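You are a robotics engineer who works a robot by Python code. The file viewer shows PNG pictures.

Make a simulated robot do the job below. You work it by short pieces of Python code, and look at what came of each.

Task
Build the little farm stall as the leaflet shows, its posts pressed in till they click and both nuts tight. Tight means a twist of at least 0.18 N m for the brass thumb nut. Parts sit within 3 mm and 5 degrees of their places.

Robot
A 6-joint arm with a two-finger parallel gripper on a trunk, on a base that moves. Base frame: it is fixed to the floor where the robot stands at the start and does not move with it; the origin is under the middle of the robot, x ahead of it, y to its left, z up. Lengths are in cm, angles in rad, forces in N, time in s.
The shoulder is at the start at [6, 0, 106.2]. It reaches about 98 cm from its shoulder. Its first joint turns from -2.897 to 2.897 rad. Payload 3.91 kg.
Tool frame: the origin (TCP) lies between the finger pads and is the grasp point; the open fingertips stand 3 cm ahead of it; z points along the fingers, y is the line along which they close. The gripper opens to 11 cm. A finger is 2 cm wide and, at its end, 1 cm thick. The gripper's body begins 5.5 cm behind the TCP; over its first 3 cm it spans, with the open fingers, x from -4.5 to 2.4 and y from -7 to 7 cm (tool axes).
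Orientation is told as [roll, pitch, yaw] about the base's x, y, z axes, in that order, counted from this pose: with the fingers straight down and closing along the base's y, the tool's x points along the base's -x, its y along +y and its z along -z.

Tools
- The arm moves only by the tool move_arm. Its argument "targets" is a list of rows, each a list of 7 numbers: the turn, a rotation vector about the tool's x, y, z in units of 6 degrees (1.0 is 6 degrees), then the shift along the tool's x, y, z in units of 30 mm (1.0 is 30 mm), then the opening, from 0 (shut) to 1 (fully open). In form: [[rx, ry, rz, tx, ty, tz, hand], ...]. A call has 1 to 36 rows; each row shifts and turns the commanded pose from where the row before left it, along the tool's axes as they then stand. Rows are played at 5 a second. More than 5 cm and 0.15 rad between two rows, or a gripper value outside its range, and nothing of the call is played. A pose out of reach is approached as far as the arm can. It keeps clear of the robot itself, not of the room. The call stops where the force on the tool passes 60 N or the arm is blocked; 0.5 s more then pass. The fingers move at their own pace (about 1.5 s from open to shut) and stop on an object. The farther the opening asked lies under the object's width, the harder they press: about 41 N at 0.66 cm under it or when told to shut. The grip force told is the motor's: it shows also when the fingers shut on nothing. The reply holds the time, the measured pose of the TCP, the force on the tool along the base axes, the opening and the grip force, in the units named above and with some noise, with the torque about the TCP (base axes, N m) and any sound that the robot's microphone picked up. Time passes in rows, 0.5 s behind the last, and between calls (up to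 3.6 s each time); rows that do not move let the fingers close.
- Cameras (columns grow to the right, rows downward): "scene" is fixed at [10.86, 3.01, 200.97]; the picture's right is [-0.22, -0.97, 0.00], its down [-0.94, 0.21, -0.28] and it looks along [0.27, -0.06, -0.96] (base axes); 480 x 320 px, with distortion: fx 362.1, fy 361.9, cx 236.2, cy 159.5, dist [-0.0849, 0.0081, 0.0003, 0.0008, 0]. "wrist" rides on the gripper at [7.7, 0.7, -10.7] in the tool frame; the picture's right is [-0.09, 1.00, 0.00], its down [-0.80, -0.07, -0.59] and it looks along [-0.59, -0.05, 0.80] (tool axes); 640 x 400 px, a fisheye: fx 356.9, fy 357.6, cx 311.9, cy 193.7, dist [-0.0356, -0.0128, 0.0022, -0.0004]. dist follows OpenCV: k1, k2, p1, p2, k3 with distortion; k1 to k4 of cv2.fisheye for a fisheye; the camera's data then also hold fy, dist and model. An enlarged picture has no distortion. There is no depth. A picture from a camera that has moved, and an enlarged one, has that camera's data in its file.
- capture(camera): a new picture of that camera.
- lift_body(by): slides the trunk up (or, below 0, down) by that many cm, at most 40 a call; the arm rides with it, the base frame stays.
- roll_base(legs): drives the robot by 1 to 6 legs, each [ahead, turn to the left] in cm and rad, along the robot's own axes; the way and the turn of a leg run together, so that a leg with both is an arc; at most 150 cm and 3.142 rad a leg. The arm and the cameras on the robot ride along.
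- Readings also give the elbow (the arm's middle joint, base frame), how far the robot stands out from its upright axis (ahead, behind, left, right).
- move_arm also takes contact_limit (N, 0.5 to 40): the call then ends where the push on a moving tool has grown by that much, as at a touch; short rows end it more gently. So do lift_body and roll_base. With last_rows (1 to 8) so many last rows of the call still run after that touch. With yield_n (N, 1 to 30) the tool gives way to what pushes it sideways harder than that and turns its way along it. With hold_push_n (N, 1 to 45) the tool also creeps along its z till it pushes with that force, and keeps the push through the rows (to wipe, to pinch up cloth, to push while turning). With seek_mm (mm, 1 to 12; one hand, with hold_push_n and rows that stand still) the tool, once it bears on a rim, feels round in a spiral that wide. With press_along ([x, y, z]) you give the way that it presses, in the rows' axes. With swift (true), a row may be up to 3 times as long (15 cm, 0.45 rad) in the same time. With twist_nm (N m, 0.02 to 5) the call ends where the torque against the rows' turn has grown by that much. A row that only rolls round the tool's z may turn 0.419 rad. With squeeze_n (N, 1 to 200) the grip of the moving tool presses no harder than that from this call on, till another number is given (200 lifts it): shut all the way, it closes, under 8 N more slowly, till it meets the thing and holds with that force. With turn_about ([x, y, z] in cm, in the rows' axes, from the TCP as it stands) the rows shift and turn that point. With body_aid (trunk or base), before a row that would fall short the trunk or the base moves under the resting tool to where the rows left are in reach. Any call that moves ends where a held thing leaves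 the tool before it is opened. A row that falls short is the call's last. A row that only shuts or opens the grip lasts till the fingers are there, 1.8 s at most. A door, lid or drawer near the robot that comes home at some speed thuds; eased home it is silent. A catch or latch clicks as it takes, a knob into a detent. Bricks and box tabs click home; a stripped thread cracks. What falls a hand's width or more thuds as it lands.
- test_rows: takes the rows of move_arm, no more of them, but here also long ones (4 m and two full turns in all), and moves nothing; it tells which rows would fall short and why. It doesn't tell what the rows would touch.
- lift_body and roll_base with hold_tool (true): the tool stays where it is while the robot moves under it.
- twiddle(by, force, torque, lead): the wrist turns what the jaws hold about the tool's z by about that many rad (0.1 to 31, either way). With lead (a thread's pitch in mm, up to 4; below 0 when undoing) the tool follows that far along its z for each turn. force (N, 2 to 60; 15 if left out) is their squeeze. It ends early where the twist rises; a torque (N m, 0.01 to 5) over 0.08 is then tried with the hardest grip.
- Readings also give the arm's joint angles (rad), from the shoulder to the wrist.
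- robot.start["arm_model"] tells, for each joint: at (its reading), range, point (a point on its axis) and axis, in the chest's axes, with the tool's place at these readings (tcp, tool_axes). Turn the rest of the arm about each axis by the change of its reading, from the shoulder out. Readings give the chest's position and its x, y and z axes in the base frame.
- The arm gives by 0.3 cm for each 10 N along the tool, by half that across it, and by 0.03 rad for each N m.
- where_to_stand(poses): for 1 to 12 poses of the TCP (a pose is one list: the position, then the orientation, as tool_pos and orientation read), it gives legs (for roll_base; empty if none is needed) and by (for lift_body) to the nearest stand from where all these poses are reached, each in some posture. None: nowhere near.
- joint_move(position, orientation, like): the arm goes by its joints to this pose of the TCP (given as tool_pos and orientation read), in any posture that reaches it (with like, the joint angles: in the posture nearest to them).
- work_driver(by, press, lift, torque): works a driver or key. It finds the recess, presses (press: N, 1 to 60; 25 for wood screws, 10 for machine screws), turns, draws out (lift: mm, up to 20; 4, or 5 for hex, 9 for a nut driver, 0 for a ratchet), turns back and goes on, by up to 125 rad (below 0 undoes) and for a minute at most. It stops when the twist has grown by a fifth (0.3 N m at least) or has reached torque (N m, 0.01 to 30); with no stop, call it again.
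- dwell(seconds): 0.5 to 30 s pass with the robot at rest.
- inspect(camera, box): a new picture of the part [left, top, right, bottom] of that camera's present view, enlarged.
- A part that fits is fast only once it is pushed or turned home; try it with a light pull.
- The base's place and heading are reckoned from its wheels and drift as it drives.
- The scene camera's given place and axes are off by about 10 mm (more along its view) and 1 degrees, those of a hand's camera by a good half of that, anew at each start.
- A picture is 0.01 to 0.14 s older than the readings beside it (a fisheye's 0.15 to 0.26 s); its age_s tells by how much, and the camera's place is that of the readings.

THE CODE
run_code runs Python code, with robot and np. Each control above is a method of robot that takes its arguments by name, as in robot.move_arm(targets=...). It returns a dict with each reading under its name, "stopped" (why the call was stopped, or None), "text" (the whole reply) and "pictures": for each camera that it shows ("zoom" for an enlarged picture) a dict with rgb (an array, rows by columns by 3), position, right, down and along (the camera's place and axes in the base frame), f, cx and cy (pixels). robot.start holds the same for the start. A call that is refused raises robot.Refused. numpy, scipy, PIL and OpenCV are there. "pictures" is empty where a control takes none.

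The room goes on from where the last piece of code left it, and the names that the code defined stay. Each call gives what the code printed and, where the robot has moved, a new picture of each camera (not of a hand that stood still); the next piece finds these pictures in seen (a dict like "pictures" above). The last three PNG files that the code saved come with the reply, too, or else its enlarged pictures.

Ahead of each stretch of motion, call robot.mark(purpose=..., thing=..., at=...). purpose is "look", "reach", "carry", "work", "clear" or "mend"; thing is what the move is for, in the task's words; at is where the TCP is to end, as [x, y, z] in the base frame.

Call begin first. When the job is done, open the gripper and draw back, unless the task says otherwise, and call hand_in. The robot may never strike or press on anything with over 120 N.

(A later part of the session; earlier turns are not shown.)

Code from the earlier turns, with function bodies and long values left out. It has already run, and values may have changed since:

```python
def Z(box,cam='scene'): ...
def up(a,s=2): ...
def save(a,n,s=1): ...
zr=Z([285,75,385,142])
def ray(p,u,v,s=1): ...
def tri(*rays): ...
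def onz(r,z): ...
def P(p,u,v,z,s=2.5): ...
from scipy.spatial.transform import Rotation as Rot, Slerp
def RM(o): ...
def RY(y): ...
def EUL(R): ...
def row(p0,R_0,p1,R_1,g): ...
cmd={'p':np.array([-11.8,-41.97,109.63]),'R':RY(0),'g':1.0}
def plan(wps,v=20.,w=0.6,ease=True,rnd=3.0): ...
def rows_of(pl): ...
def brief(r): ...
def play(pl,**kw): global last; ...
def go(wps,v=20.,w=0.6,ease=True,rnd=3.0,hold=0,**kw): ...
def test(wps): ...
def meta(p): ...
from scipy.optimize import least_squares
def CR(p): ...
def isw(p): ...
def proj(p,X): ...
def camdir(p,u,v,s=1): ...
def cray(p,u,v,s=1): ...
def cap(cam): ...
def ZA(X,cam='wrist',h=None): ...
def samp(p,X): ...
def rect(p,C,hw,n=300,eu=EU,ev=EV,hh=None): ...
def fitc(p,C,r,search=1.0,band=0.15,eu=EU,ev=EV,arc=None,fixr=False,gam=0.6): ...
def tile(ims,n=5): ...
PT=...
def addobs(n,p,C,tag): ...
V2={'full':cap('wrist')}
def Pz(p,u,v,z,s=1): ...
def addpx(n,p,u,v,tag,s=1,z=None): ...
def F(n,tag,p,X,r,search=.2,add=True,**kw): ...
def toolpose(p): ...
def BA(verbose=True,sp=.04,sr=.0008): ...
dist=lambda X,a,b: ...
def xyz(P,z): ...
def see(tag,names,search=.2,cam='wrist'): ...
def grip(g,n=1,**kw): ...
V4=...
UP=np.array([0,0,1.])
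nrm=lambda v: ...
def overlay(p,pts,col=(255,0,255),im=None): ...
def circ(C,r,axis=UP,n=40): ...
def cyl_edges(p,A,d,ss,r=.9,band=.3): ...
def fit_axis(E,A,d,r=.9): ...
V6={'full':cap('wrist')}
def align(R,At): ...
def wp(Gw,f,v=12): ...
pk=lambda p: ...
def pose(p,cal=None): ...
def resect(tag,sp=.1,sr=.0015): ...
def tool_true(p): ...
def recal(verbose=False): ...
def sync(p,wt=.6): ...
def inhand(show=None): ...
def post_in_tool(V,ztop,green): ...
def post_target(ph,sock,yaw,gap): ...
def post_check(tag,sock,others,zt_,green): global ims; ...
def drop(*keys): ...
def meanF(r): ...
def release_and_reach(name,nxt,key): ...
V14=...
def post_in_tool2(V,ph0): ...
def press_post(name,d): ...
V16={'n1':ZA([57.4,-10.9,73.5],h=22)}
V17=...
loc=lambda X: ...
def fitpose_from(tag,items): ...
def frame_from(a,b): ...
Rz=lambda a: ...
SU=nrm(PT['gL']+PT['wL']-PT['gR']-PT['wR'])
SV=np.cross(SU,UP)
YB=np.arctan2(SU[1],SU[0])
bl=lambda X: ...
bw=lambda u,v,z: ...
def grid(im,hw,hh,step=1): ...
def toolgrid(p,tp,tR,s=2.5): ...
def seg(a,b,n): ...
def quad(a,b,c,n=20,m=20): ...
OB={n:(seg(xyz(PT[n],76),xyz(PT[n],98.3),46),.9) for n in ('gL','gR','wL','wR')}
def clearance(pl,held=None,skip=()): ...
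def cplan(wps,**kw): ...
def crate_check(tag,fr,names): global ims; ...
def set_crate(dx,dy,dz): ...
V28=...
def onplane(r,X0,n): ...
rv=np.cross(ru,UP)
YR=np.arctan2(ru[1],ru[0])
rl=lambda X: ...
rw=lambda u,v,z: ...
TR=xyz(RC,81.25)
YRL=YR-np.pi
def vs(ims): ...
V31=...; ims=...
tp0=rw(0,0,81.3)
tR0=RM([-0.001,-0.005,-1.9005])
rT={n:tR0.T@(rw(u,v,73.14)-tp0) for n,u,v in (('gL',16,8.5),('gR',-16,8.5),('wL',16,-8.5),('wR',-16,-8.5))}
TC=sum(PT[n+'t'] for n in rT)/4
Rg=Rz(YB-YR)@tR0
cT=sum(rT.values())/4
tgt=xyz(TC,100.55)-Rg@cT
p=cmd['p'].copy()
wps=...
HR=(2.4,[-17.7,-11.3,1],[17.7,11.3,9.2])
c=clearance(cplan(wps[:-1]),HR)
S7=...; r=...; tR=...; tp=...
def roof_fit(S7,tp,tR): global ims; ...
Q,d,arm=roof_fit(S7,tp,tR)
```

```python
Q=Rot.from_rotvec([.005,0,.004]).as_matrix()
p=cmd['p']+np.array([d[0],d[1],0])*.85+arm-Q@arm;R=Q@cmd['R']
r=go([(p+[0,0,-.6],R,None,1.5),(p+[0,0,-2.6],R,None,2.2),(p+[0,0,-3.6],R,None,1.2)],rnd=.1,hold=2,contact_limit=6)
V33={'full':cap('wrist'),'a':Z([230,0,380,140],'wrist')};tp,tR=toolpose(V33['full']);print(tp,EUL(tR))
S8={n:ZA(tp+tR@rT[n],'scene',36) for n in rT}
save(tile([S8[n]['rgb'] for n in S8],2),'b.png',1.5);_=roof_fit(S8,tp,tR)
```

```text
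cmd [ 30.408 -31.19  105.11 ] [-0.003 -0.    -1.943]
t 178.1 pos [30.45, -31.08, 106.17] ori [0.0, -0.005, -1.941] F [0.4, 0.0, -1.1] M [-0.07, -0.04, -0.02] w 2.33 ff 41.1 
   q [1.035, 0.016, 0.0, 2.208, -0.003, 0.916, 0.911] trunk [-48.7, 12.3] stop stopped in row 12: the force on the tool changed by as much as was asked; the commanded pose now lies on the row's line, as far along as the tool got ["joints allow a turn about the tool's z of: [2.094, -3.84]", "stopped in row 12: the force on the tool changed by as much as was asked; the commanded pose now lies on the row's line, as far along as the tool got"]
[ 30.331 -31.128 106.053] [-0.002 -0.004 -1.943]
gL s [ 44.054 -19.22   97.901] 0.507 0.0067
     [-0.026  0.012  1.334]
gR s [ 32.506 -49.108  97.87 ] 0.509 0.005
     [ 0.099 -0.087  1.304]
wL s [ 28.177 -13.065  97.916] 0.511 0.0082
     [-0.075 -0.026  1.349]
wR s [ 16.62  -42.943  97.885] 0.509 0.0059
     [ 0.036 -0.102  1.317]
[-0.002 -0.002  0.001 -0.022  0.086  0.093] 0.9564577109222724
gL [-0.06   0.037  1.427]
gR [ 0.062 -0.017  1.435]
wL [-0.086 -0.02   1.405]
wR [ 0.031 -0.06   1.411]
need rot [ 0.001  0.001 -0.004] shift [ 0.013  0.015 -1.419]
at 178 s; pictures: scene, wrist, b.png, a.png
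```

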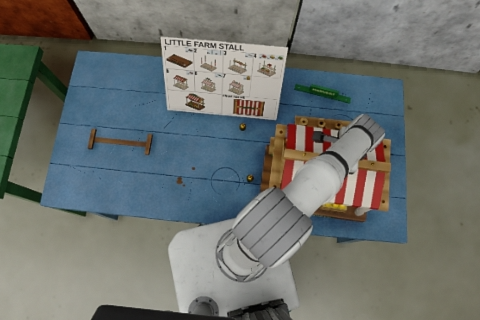

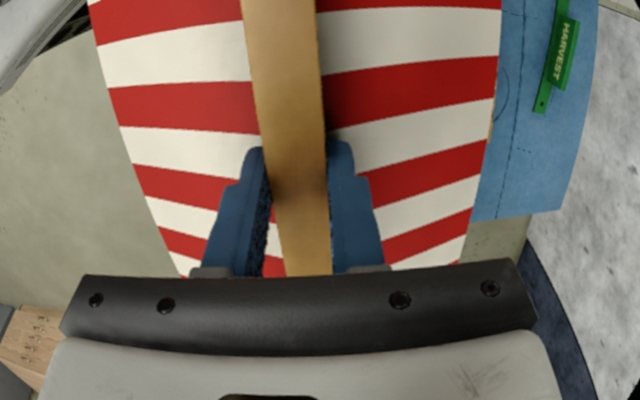

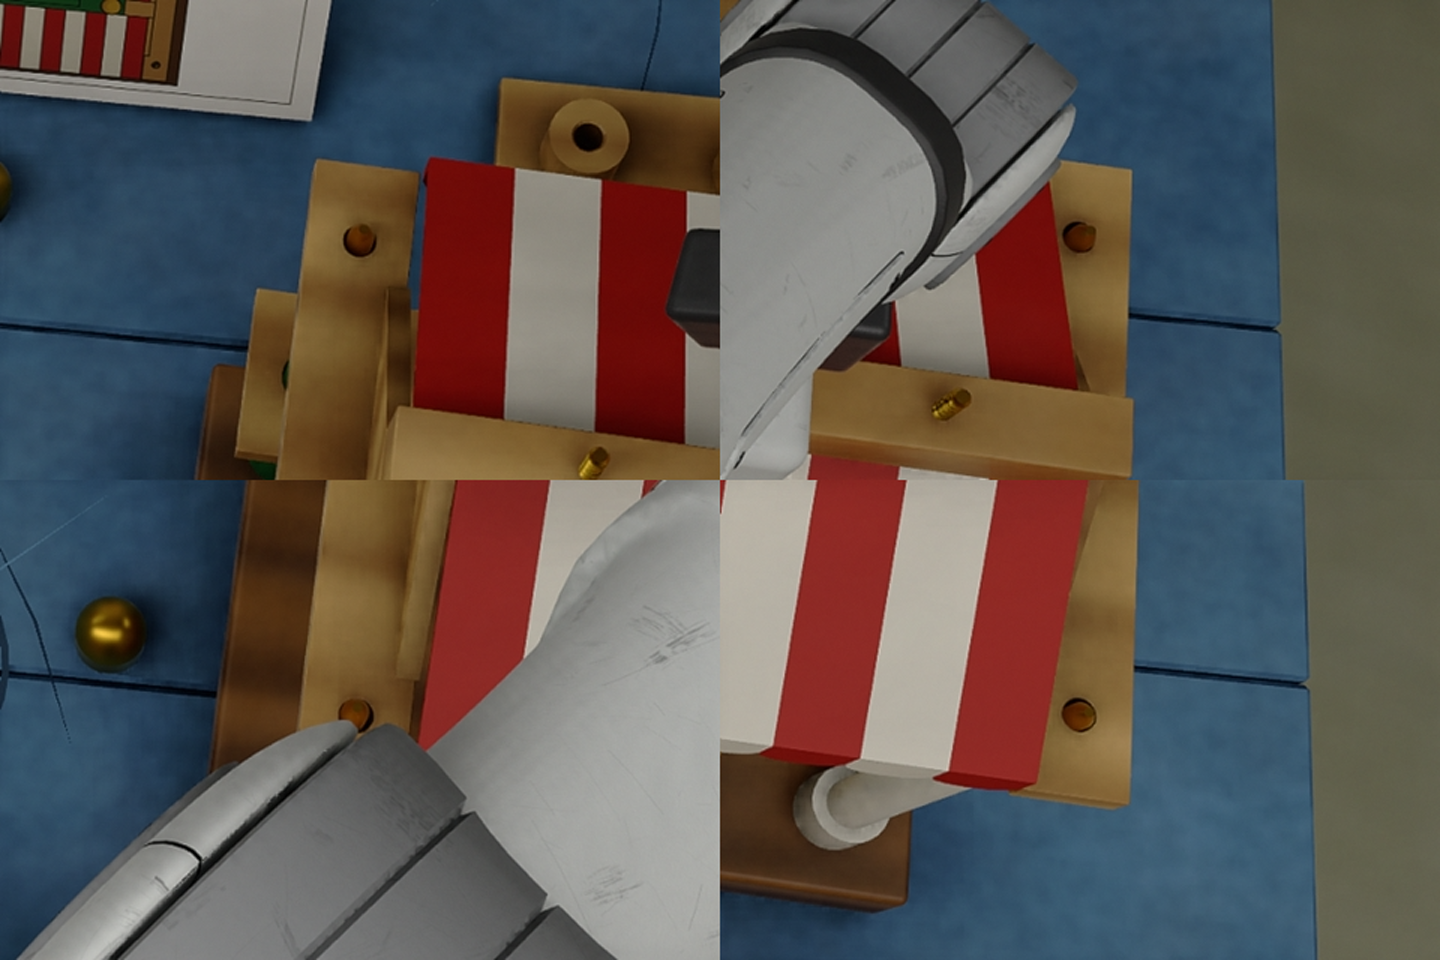

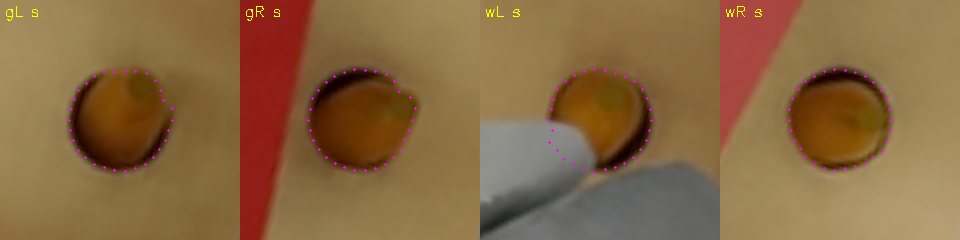

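```python
def roofpts():
    a=[quad(bw(-17.7,s*11,97.9),bw(17.7,s*11,97.9),bw(-17.7,0,97.9),72,23) for s in (-1,1)]
    a+=[quad(bw(-17.7,s*11,96.8),bw(17.7,s*11,96.8),bw(-17.7,0,96.8),36,12) for s in (-1,1)]
    a+=[quad(bw(-15,s*11,99.4),bw(15,s*11,99.4),bw(-15,0,103.3),31,12) for s in (-1,1)]
    a+=[quad(bw(-15,-1.2,104.9),bw(15,-1.2,104.9),bw(-15,1.2,104.9),31,3)]
    return np.vstack(a)
OB['roof']=(roofpts(),0)
SC=(PT['sL']+PT['sR'])/2;su=nrm(PT['sL']-PT['sR']);sv=np.cross(su,UP);YG=np.arctan2(su[1],su[0]);print(SC,YG)
sw=lambda u,v,z:xyz(SC+u*su+v*sv,z);slc=lambda X:np.array([(X-SC)@su,(X-SC)@sv,X[2]])
print('board top',[slc(tri(cray(zr,*a_,2.5),cray(V2['sR'],*b_))[0]) for a_,b_ in [((643,197),(453,461)),((639,222),(452,417))]])
cmd['p']=(cmd['p']+toolpose(V33['full'])[0])/2-[0,0,.2]
p=cmd['p'].copy();TG=xyz(SC,76.0);YGL=YG-np.pi
wps=[(xyz(p,111),None,.4,10),(bw(0,18,110),RY(YGL),.36),(xyz(TG,90),None,.33),(xyz(TG,84),None,.33,10)]
clearance(cplan(wps)[20:])
if test(wps+[(TG,None)]):
    robot.mark(purpose='clear',thing='roof',at=xyz(p,111).tolist())
    r=grip(.4,2)
    robot.mark(purpose='reach',thing='sign',at=TG.tolist())
    r=go(wps,v=20,rnd=2,hold=2)
    V34={'full':cap('wrist'),'a':Z([240,0,370,140],'wrist'),'b':Z([250,150,380,280],'wrist')};tp,tR=toolpose(V34['full']);print(tp,EUL(tR),slc(tp))
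    save(vs([grid(rect(V34['a'],sw(0,0,76),6,1201,-su,-sv,2),6,2),grid(rect(V34['b'],sw(-9.5,0,72.54),6,1201,-su,-sv,2),6,2)]),'a.png')
    S9={'L':ZA(bw(9.5,0,105),'scene',36),'R':ZA(bw(-9.5,0,105),'scene',36)};save(tile([S9[n]['rgb'] for n in S9],2),'b.png',1.5)
```

```text
[ 64.187 -44.735  72.544] 1.0775161761958263
board top [array([-5.535,  0.92 , 75.823]), array([-5.489, -0.264, 76.341])]
clear {'gL': (16.3, 'f2'), 'gR': (16.8, 'f2'), 'wL': (21.6, 'f2'), 'wR': (21.8, 'f2'), 'leaflet': (6.1, 'cam'), 'shelf': (17.4, 'f2'), 'plate': (22.1, 'f2'), 'redc': (14.9, 'f2'), 'grnc': (29.1, 'f2'), 'roof': (5.1, 'f2')}
every row is in reach
cmd [ 30.39  -31.104 105.911] [-0.003 -0.    -1.943]
t 179.1 pos [30.61, -31.0, 106.06] ori [0.0, -0.005, -1.941] F [-0.5, -0.7, 0.8] M [0.01, -0.01, 0.0] w 4.43 ff 0.1 
   q [1.03, 0.017, 0.0, 2.208, -0.003, 0.915, 0.916] trunk [-48.7, 12.3] stop None ['mean force: [0.14, -0.01, -0.75]', "joints allow a turn about the tool's z of: [2.094, -3.84]"]
cmd [ 64.187 -44.735  84.   ] [ 0.     0.    -2.064]
t 183.5 pos [64.21, -44.9, 84.11] ori [-0.003, 0.0, -2.063] F [-0.4, -0.3, 0.0] M [0.0, 0.01, 0.01] w 3.53 ff 0.0 
   q [0.71, 1.045, 0.0, 1.143, -0.002, 0.953, 1.354] trunk [-48.7, 12.3] stop None ['mean force: [0.23, 0.01, -0.01]', "joints allow a turn about the tool's z of: [1.571, -4.363]"]
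[ 64.103 -44.866  84.123] [-0.002 -0.001 -2.063] [-0.157 -0.011 84.123]
at 184 s; pictures: scene, wrist, a.png, b.png
```

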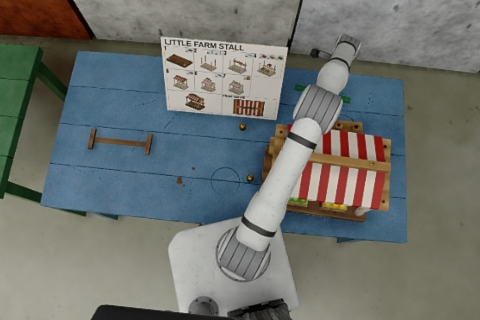

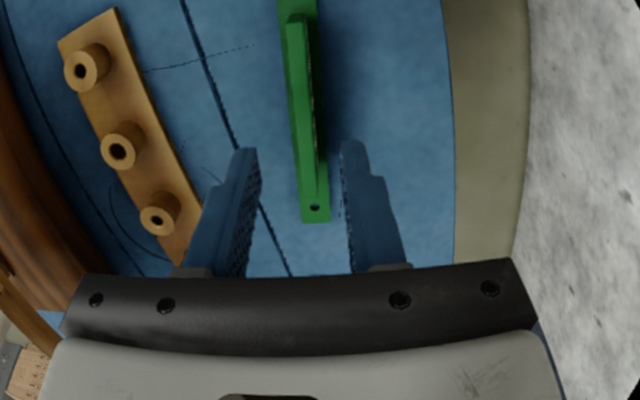

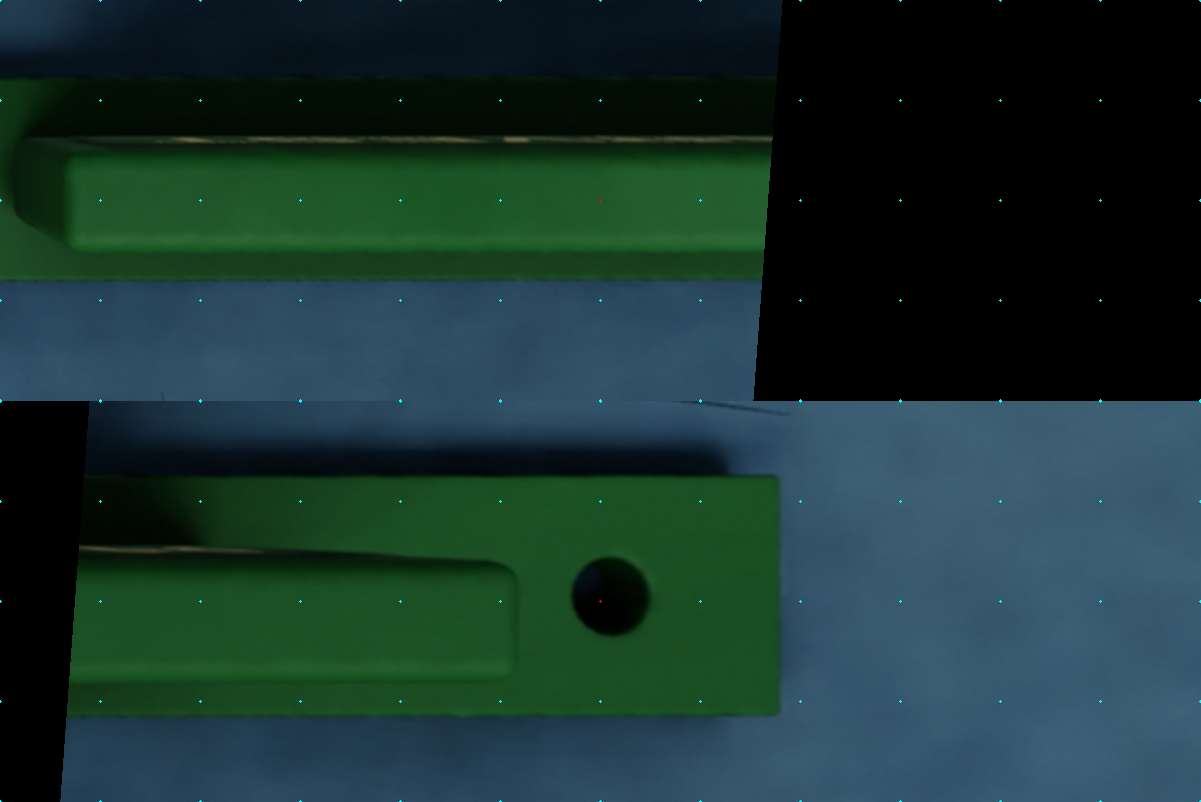

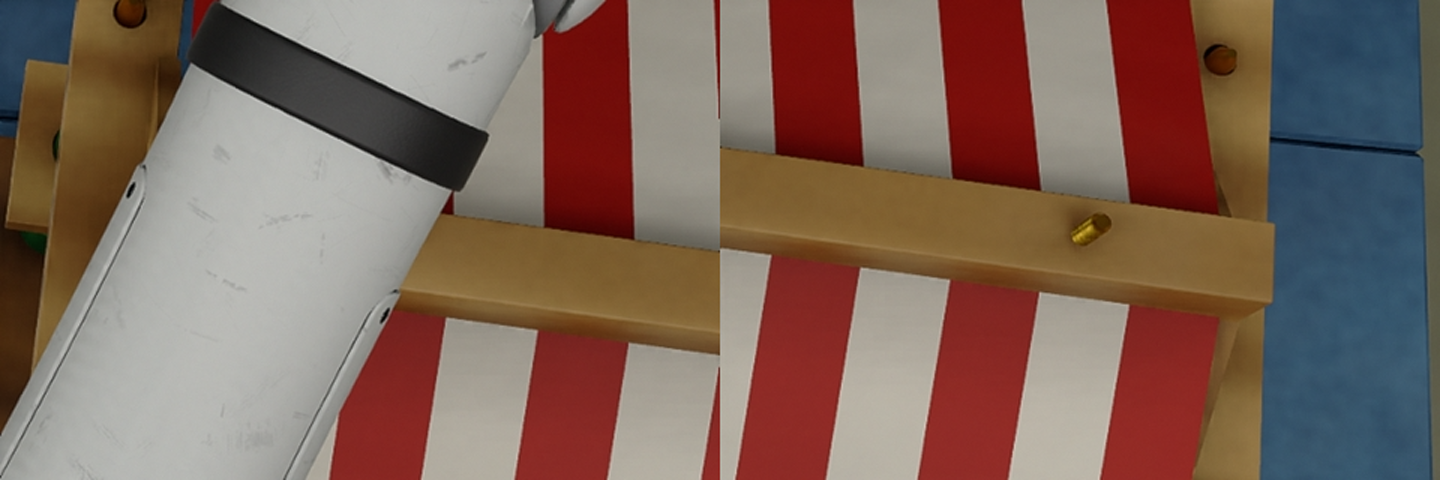

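```python
r=go([(TG+.04*su+.04*sv,None,.3)],v=8)
r=grip(0,2)
ims=[];see('v35',['w1b','g1b','w2b','g2b'],.4)
V35={'full':cap('wrist'),'a':Z([230,0,380,140],'wrist'),'b':Z([240,140,380,280],'wrist')}
ss={n:F(n,'s6',ZA(PT[n],'scene',36),PT[n],.38,search=.4,add=False,band=.1) for n in ('sL','sR')}
for n in ss: print(n,slc(ss[n]))
save(tile(ims,6),'a.png')
def studview(p,u,z): return grid(rect(p,bw(u,0,z),1.5,301,-SU,-SV),1.5,1.5,.5)
save(tile([studview(p,u,z) for z in (104.9,106.45) for p,u in ((S8['gL'],9.5),(S8['gR'],-9.5),(S9['R'],-9.5))],3),'b.png',1.5)
```

```text
cmd [ 64.241 -44.718  76.   ] [ 0.     0.    -2.064]
t 185.5 pos [64.43, -44.94, 76.17] ori [-0.003, 0.0, -2.063] F [0.3, 0.2, -0.4] M [0.0, 0.0, 0.03] w 3.26 ff 0.0 
   q [0.71, 1.18, 0.0, 1.1, -0.002, 0.864, 1.356] trunk [-48.7, 12.3] stop None ["joints allow a turn about the tool's z of: [1.571, -4.363]"]
cmd [ 64.241 -44.718  76.   ] [ 0.     0.    -2.064]
t 186.4 pos [64.16, -44.94, 76.17] ori [-0.003, 0.0, -2.063] F [1.2, -0.5, -0.9] M [-0.01, -0.01, 0.01] w 0.89 ff 41.1 
   q [0.71, 1.18, 0.0, 1.103, -0.002, 0.86, 1.354] trunk [-48.7, 12.3] stop None ['mean force: [0.13, 0.11, 0.1]', "joints allow a turn about the tool's z of: [1.571, -4.363]"]
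w1b v35 [ 53.627 -33.512  74.966] 1.496 0.0061
g1b v35 [ 51.513 -39.759  74.968] 1.501 0.0039
w2b v35 [ 48.967 -45.988  74.968] 1.469 0.0228
g2b v35 [ 47.381 -51.934  74.975] 1.506 0.0205
sL s6 [ 68.678 -36.374  72.543] 0.379 0.0083
sR s6 [ 59.677 -53.103  72.545] 0.376 0.008
sL [ 9.49  -0.003 72.543]
sR [-9.506 -0.01  72.545]
at 186 s; pictures: scene, wrist, a.png, b.png
```

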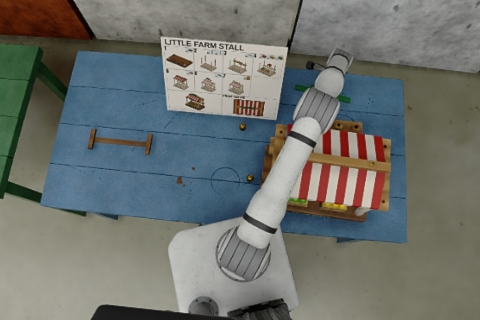

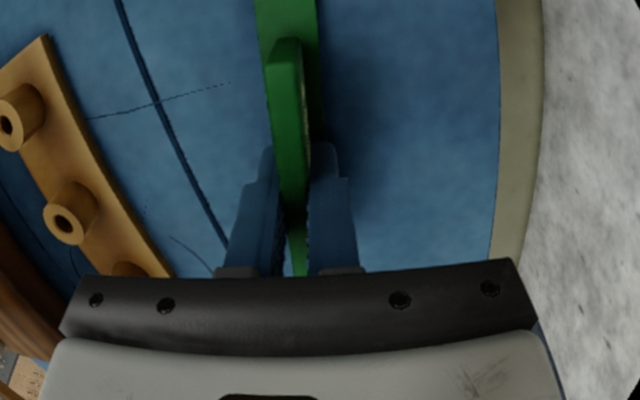

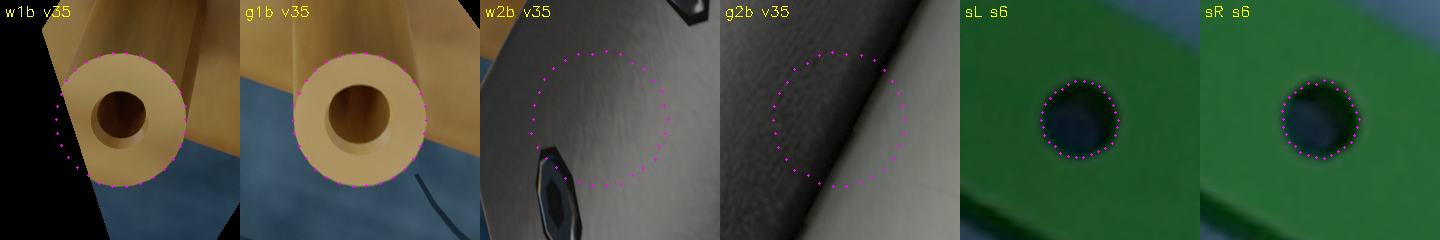

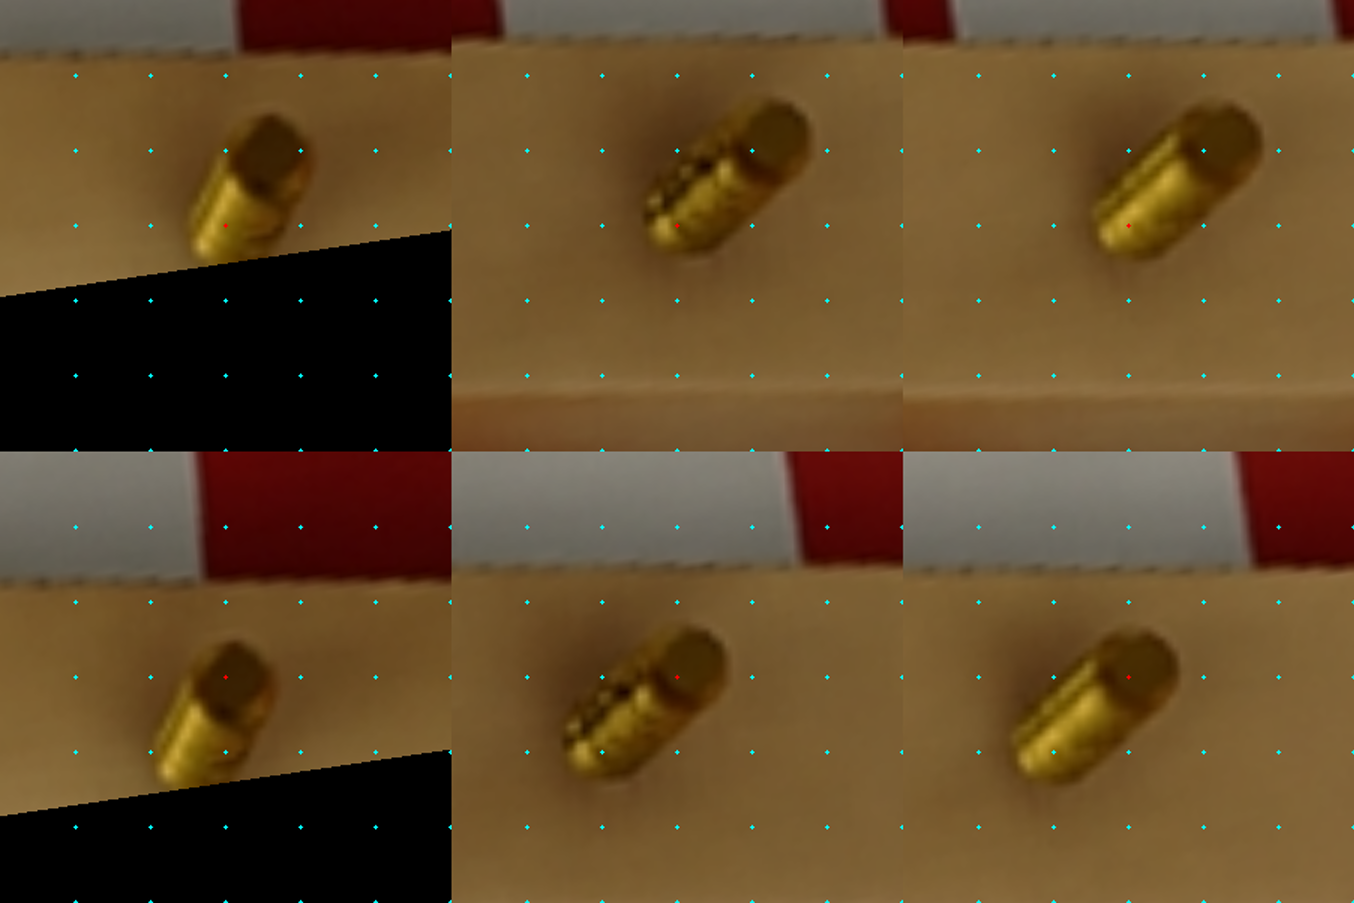

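```python
drop(('w2b','v35'),('g2b','v35'));resect('v35');tp,tR=tool_true(V35['full']);print(tp,EUL(tR),slc(tp))
tp=sw(slc(tp)[0],0,tp[2])
ST={'sL':bw(9.46,0,106.45),'sR':bw(-9.555,.055,106.45)}
sT={n:tR.T@(ss[n]-tp) for n in ss};print(sT)
e=ST['sL']-ST['sR'];Rg=Rz(np.arctan2(e[1],e[0])-YG)@tR
tgt=xyz((ST['sL']+ST['sR'])/2,107.2)-Rg@((sT['sL']+sT['sR'])/2)
p=cmd['p'].copy()
wps=[(p+[0,0,4],None,None,8),(bw(0,17,113),Rg,None),(xyz(tgt,113.5),Rg,None),(tgt,Rg,None,6)]
if clearance(cplan(wps),(1,[-11.4,-1.2,0],[11.4,1.2,4]))>1.5 and test(wps+[(xyz(tgt,108),None)]):
    robot.mark(purpose='carry',thing='sign',at=xyz(tgt,108.9).tolist())
    r=go(wps,v=18,rnd=3,hold=2)
    V36={'full':cap('wrist'),'a':Z([230,0,380,140],'wrist')};tp,tR=toolpose(V36['full']);print(tp,EUL(tR))
    S10={n:ZA(tp+tR@sT[n],'scene',36) for n in sT}
    ims=[]
    for n in sT:
        C=F(n,'s',S10[n],tp+tR@sT[n],.38,search=.4,add=False,band=.1);print('   ',bl(C),bl(ST[n]))
    save(tile([S10[n]['rgb'] for n in S10],2),'b.png',1.5);save(tile([V35['a']['rgb'],V36['a']['rgb']],2),'a.png');save(tile(ims,2),'c.png',1.5)
```

```text
[ 64.141 -44.838  76.088] [-0.003 -0.003 -2.063] [-0.113  0.009 76.088]
{'sL': array([9.613, 0.023, 3.52 ]), 'sR': array([-9.384, -0.013,  3.568])}
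clear {'gL': (10.9, 'held'), 'gR': (10.9, 'held'), 'wL': (11.2, 'held'), 'wR': (11.2, 'held'), 'leaflet': (5.3, 'held'), 'shelf': (15.6, 'held'), 'plate': (18.6, 'body'), 'redc': (14.1, 'f2'), 'grnc': (26.8, 'held'), 'roof': (1.8, 'held')}
every row is in reach
cmd [ 30.318 -31.181 110.744] [-0.003 -0.003 -1.94 ]
t 191.5 pos [30.36, -31.2, 110.85] ori [-0.005, -0.006, -1.944] F [-0.6, 1.0, -1.3] M [-0.01, 0.0, -0.02] w 0.89 ff 40.6 
   q [1.035, -0.042, 0.0, 2.126, -0.007, 1.058, 0.913] trunk [-48.7, 12.3] stop None ['mean force: [0.07, -0.07, -0.38]', "joints allow a turn about the tool's z of: [2.094, -3.84]"]
[ 30.387 -31.253 110.867] [-0.006 -0.006 -1.942]
sL s [ 33.729 -22.164 107.294] 0.381 0.005
    [  9.488  -0.078 107.294] [  9.461  -0.    106.45 ]
sR s [ 26.818 -39.869 107.351] 0.38 0.0039
    [ -9.518  -0.058 107.351] [ -9.554   0.055 106.45 ]
at 192 s; pictures: scene, wrist, b.png, a.png, c.png
```

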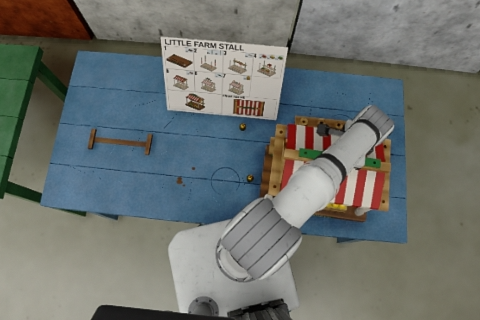

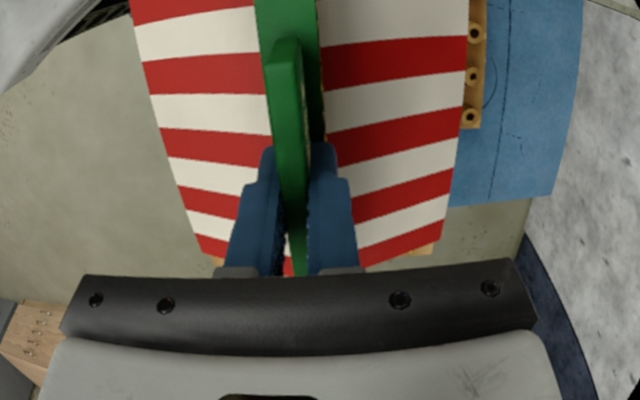

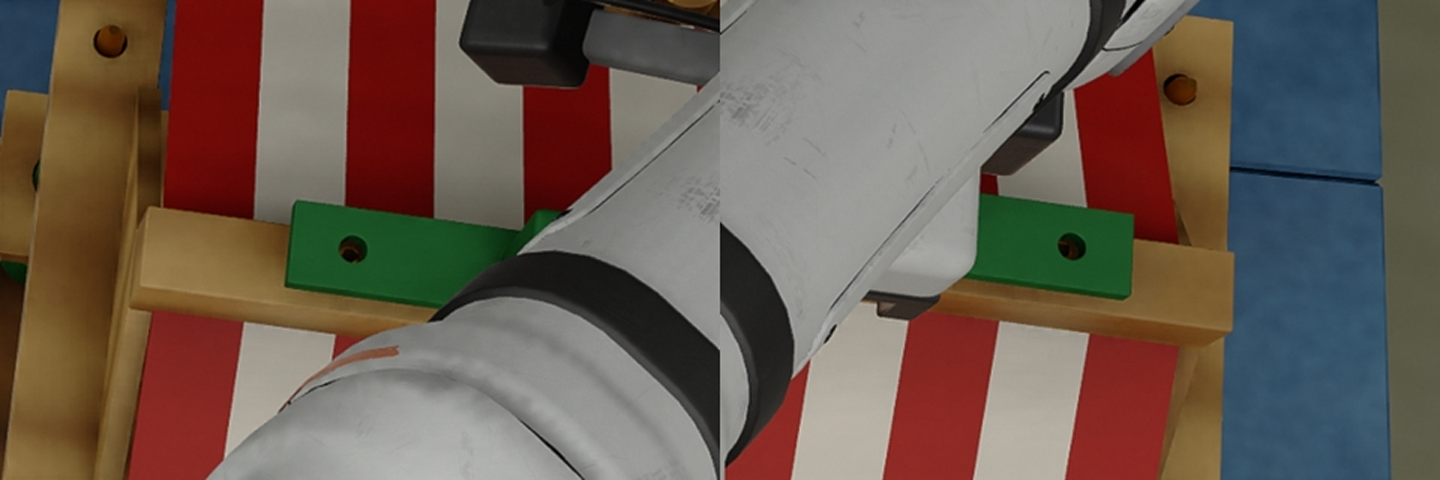

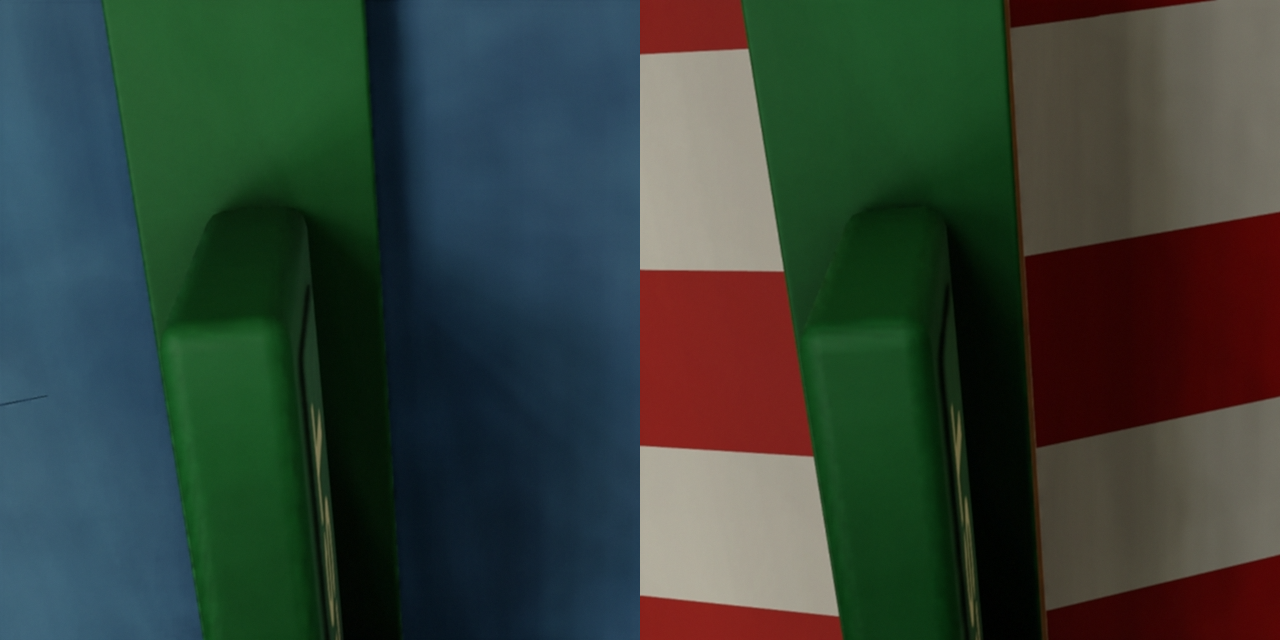

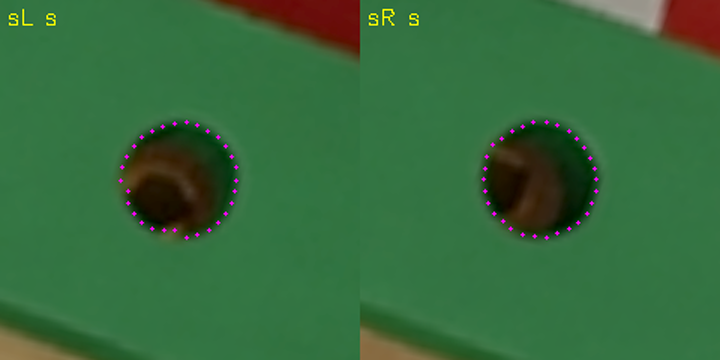

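```python
p=cmd['p']+.07*SV-.02*SU
r=go([(p+[0,0,-.15],None,None,.6),(p+[0,0,-2.35],None,None,1.3)],rnd=.05,hold=2,contact_limit=2.5)
V37={'full':cap('wrist'),'a':Z([230,0,380,140],'wrist')};tp,tR=toolpose(V37['full']);print(tp,EUL(tR))
S11={n:ZA(tp+tR@sT[n],'scene',36) for n in sT}
ims=[]
for n in sT:
    C=F(n,'s',S11[n],tp+tR@sT[n],.38,search=.25,add=False,band=.1);print('   ',bl(C),bl(ST[n]))
save(tile([S11[n]['rgb'] for n in S11],2),'b.png',1.5);save(tile([V35['a']['rgb'],V37['a']['rgb']],2),'a.png');save(tile(ims,2),'c.png',1.5)
```

```text
cmd [ 30.376 -31.225 108.394] [-0.003 -0.003 -1.94 ]
t 194.2 pos [30.5, -31.31, 109.33] ori [-0.003, -0.006, -1.944] F [-0.4, 0.3, 0.8] M [0.09, -0.03, 0.03] w 0.89 ff 40.7 
   q [1.033, -0.019, 0.0, 2.154, -0.009, 1.007, 0.915] trunk [-48.7, 12.3] stop stopped in row 11: the force on the tool changed by as much as was asked; the commanded pose now lies on the row's line, as far along as the tool got ["joints allow a turn about the tool's z of: [2.094, -3.84]", "stopped in row 11: the force on the tool changed by as much as was asked; the commanded pose now lies on the row's line, as far along as the tool got"]
[ 30.445 -31.214 109.249] [-0.003 -0.007 -1.943]
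sL s [ 33.785 -22.26  105.66 ] 0.371 0.0105
    [  9.418   0.009 105.66 ] [  9.461  -0.    106.45 ]
sR s [ 26.847 -39.907 105.749] 0.352 0.0124
    [ -9.544  -0.017 105.749] [ -9.554   0.055 106.45 ]
at 194 s; pictures: scene, wrist, b.png, a.png, c.png
```

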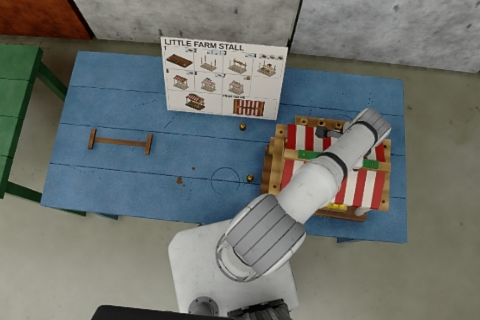

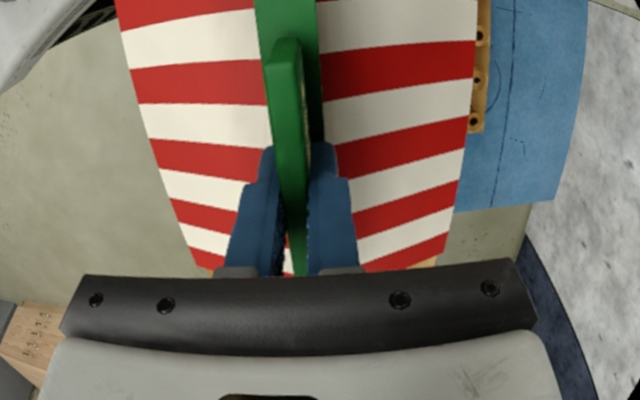

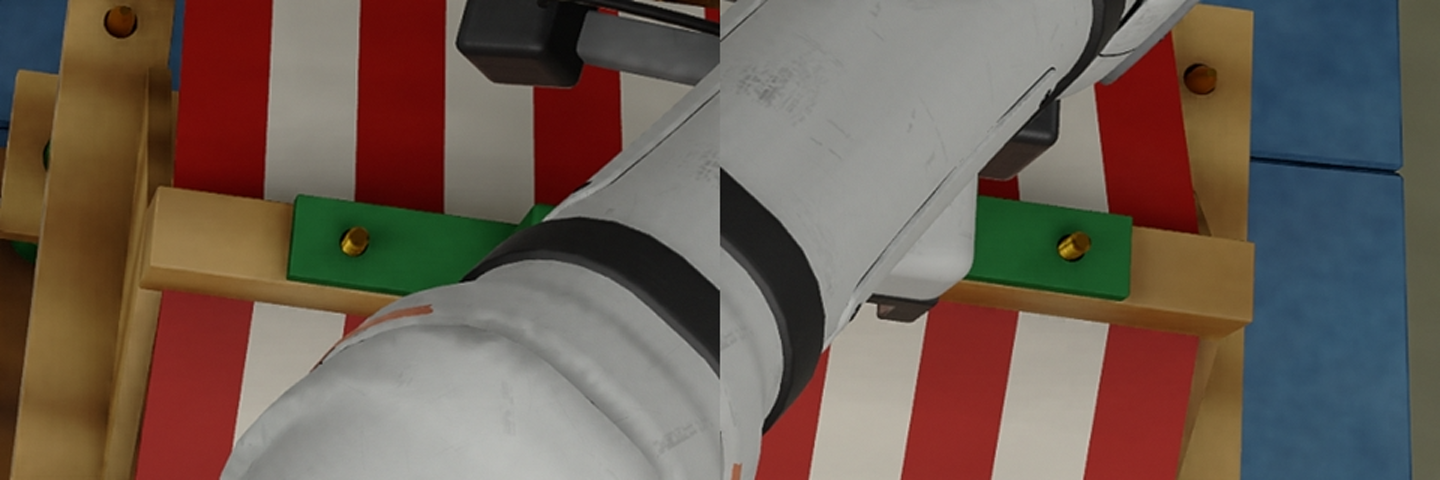

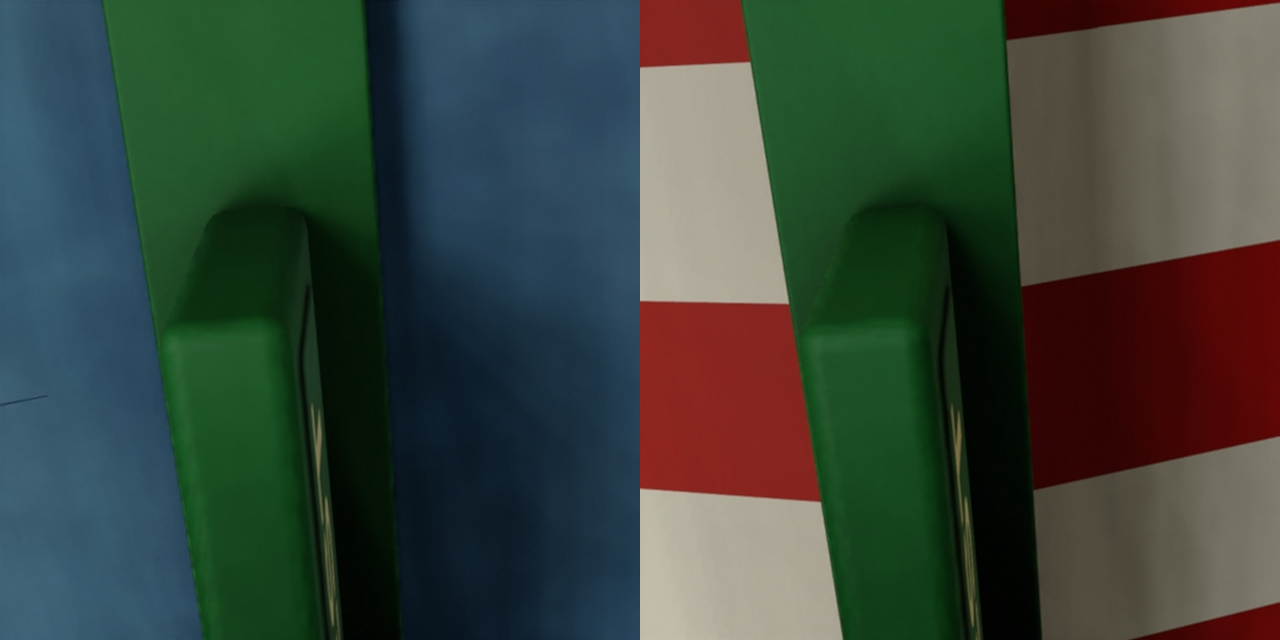

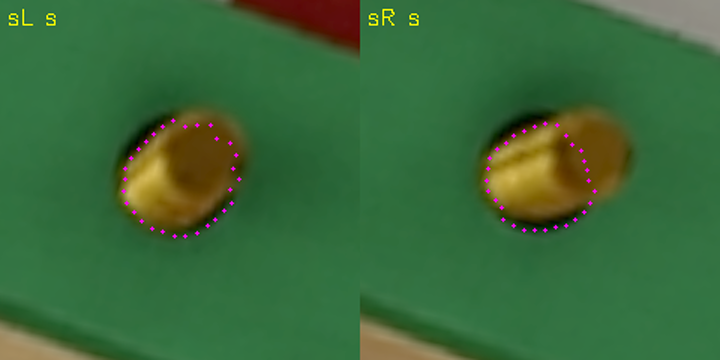

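```python
p=cmd['p']+.03*SU
r=go([(p+[0,0,-.65],None,None,.7)],ease=False,hold=3,contact_limit=6)
V37={'full':cap('wrist'),'a':Z([230,0,380,140],'wrist')};tp,tR=toolpose(V37['full']);print(tp,EUL(tR))
S11={n:ZA(tp+tR@sT[n],'scene',36) for n in sT}
save(tile([S11[n]['rgb'] for n in S11],2),'b.png',1.5);save(tile([V35['a']['rgb'],V37['a']['rgb']],2),'a.png')
```

```text
cmd [ 30.511 -31.282 108.68 ] [-0.003 -0.003 -1.94 ]
t 195.6 pos [30.51, -31.3, 109.28] ori [-0.005, -0.001, -1.943] F [-0.5, -1.2, 0.9] M [0.08, -0.07, 0.03] w 0.89 ff 41.3 
   q [1.035, -0.017, 0.0, 2.152, -0.003, 1.009, 0.911] trunk [-48.7, 12.3] stop stopped in row 4: the force on the tool changed by as much as was asked; the commanded pose now lies on the row's line, as far along as the tool got ["joints allow a turn about the tool's z of: [2.094, -3.84]", "stopped in row 4: the force on the tool changed by as much as was asked; the commanded pose now lies on the row's line, as far along as the tool got"]
[ 30.368 -31.298 109.091] [-0.005 -0.002 -1.944]
at 196 s; pictures: scene, wrist, b.png, a.png
```

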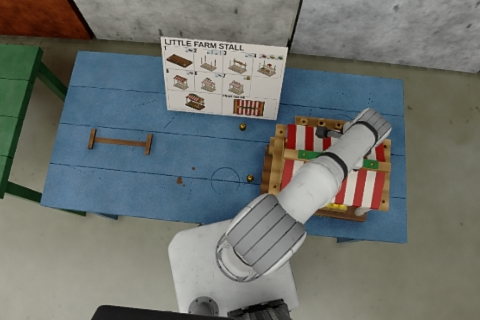

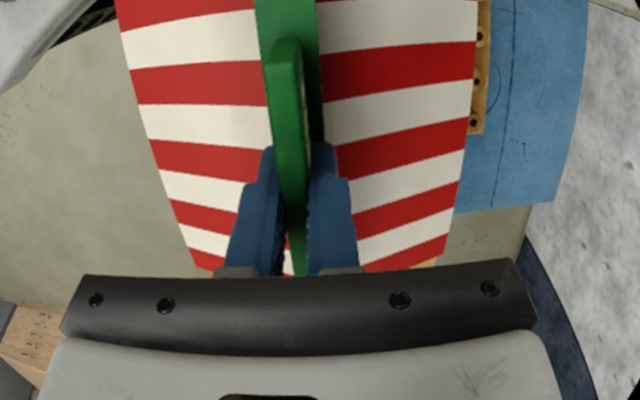

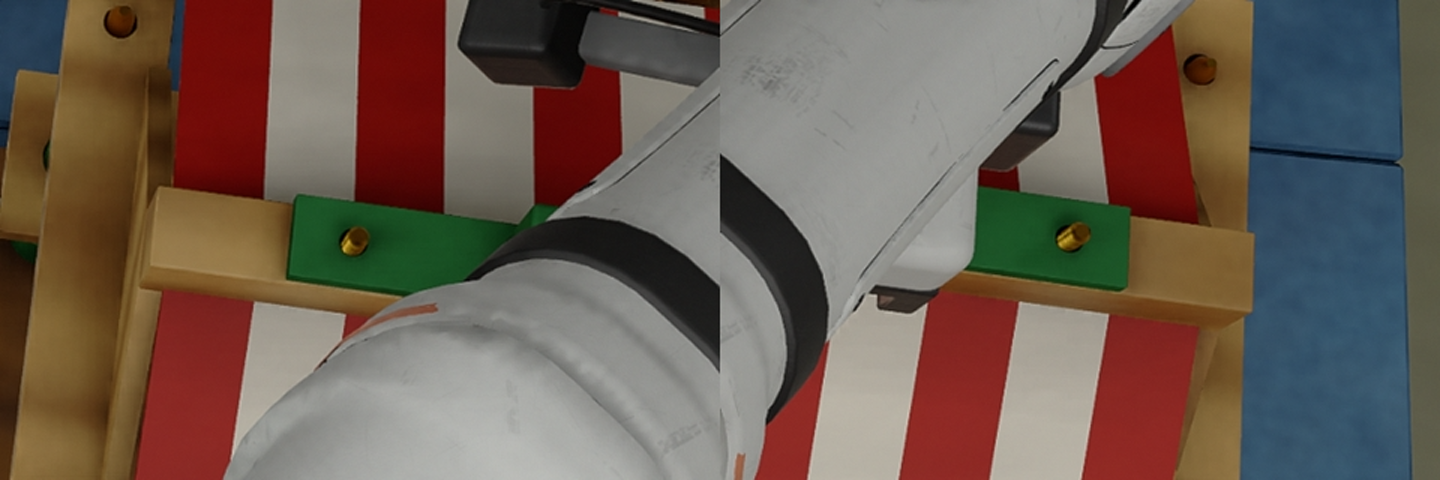

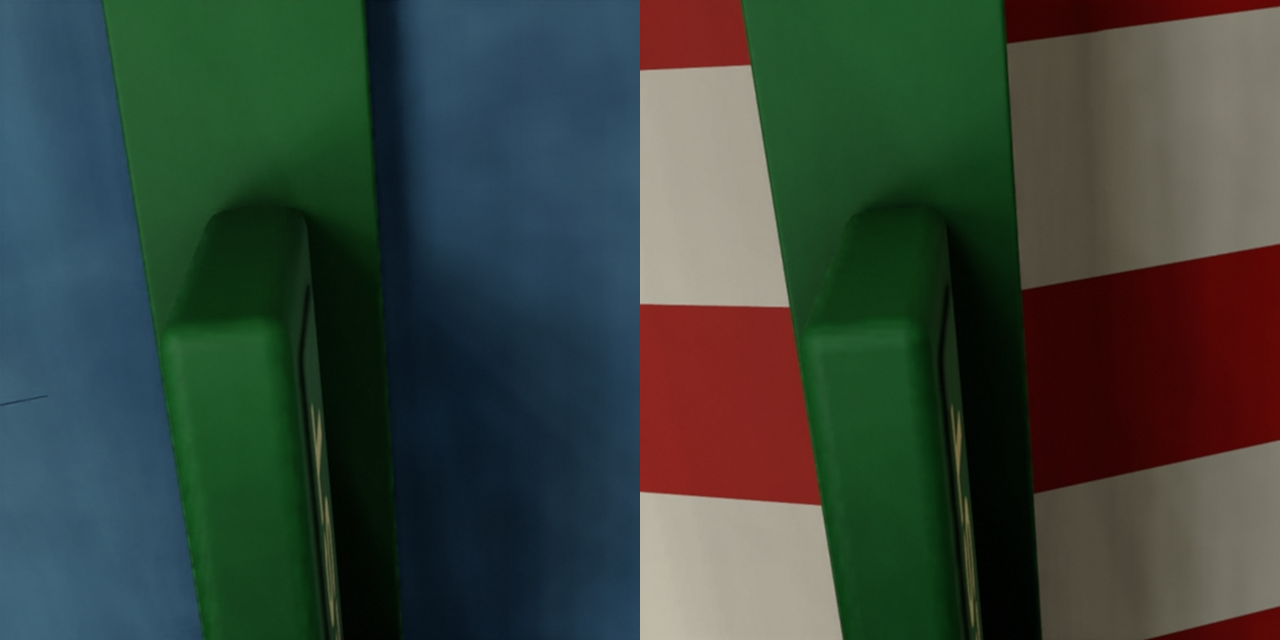

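```python
SN={'n1':ZA([57.3,-10.9,73],'scene',36),'n2':ZA([37.2,-8.7,73],'scene',36)}
ims=[];NUT={}
for n,X,ps in (('n1',[57.3,-10.9,73.5],[SN['n1'],V16['n1'],V17['n1'],V4['p2']]),('n2',[37.2,-8.7,73.5],[SN['n2'],V17['n2'],V28['n2'],V14['n2']])):
    rs_=[]
    for i,q in enumerate(ps):
        C=F(n,str(i),q,X,1.25,search=.25,add=False,band=.12);rs_.append(cray(q,*proj(q,C)))
    NUT[n],e=tri(*rs_);print(n,NUT[n],e,bl(NUT[n]))
save(tile(ims,4),'a.png')
def sideview(q,X,hw=2.5):
    o,_=pose(q);d=nrm((np.array(X)-o)*[1,1,0]);return grid((255*(rect(q,X,hw,501,np.cross(d,UP),-UP)/255)**.7).astype(np.uint8),hw,hw,.5)
save(tile([sideview(V28['n2'],xyz(NUT['n2'],73)),sideview(V16['n1'],xyz(NUT['n1'],73)),sideview(V6['full'],xyz(NUT['n1'],73))],3),'b.png')
```

```text
n1 0 [ 57.264 -10.855  73.5  ] 1.259 0.0089
n1 1 [ 57.286 -10.97   73.5  ] 1.294 0.007
n1 2 [ 57.647 -10.896  73.5  ] 1.27 0.0191
n1 3 [ 57.292 -10.92   73.5  ] 1.314 0.0135
n1 [ 57.282 -10.919  73.617] [0.098, 0.11, 0.164, 0.05] [28.546 17.753 73.617]
n2 0 [37.315 -8.899 73.5  ] 1.266 0.0086
n2 1 [37.313 -8.916 73.5  ] 1.293 0.008
n2 2 [37.351 -8.909 73.5  ] 1.285 0.0082
n2 3 [37.439 -8.823 73.5  ] 1.293 0.0268
n2 [37.337 -8.899 73.533] [0.033, 0.041, 0.03, 0.059] [23.154 -1.555 73.533]
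at 196 s; pictures: a.png, b.png
```

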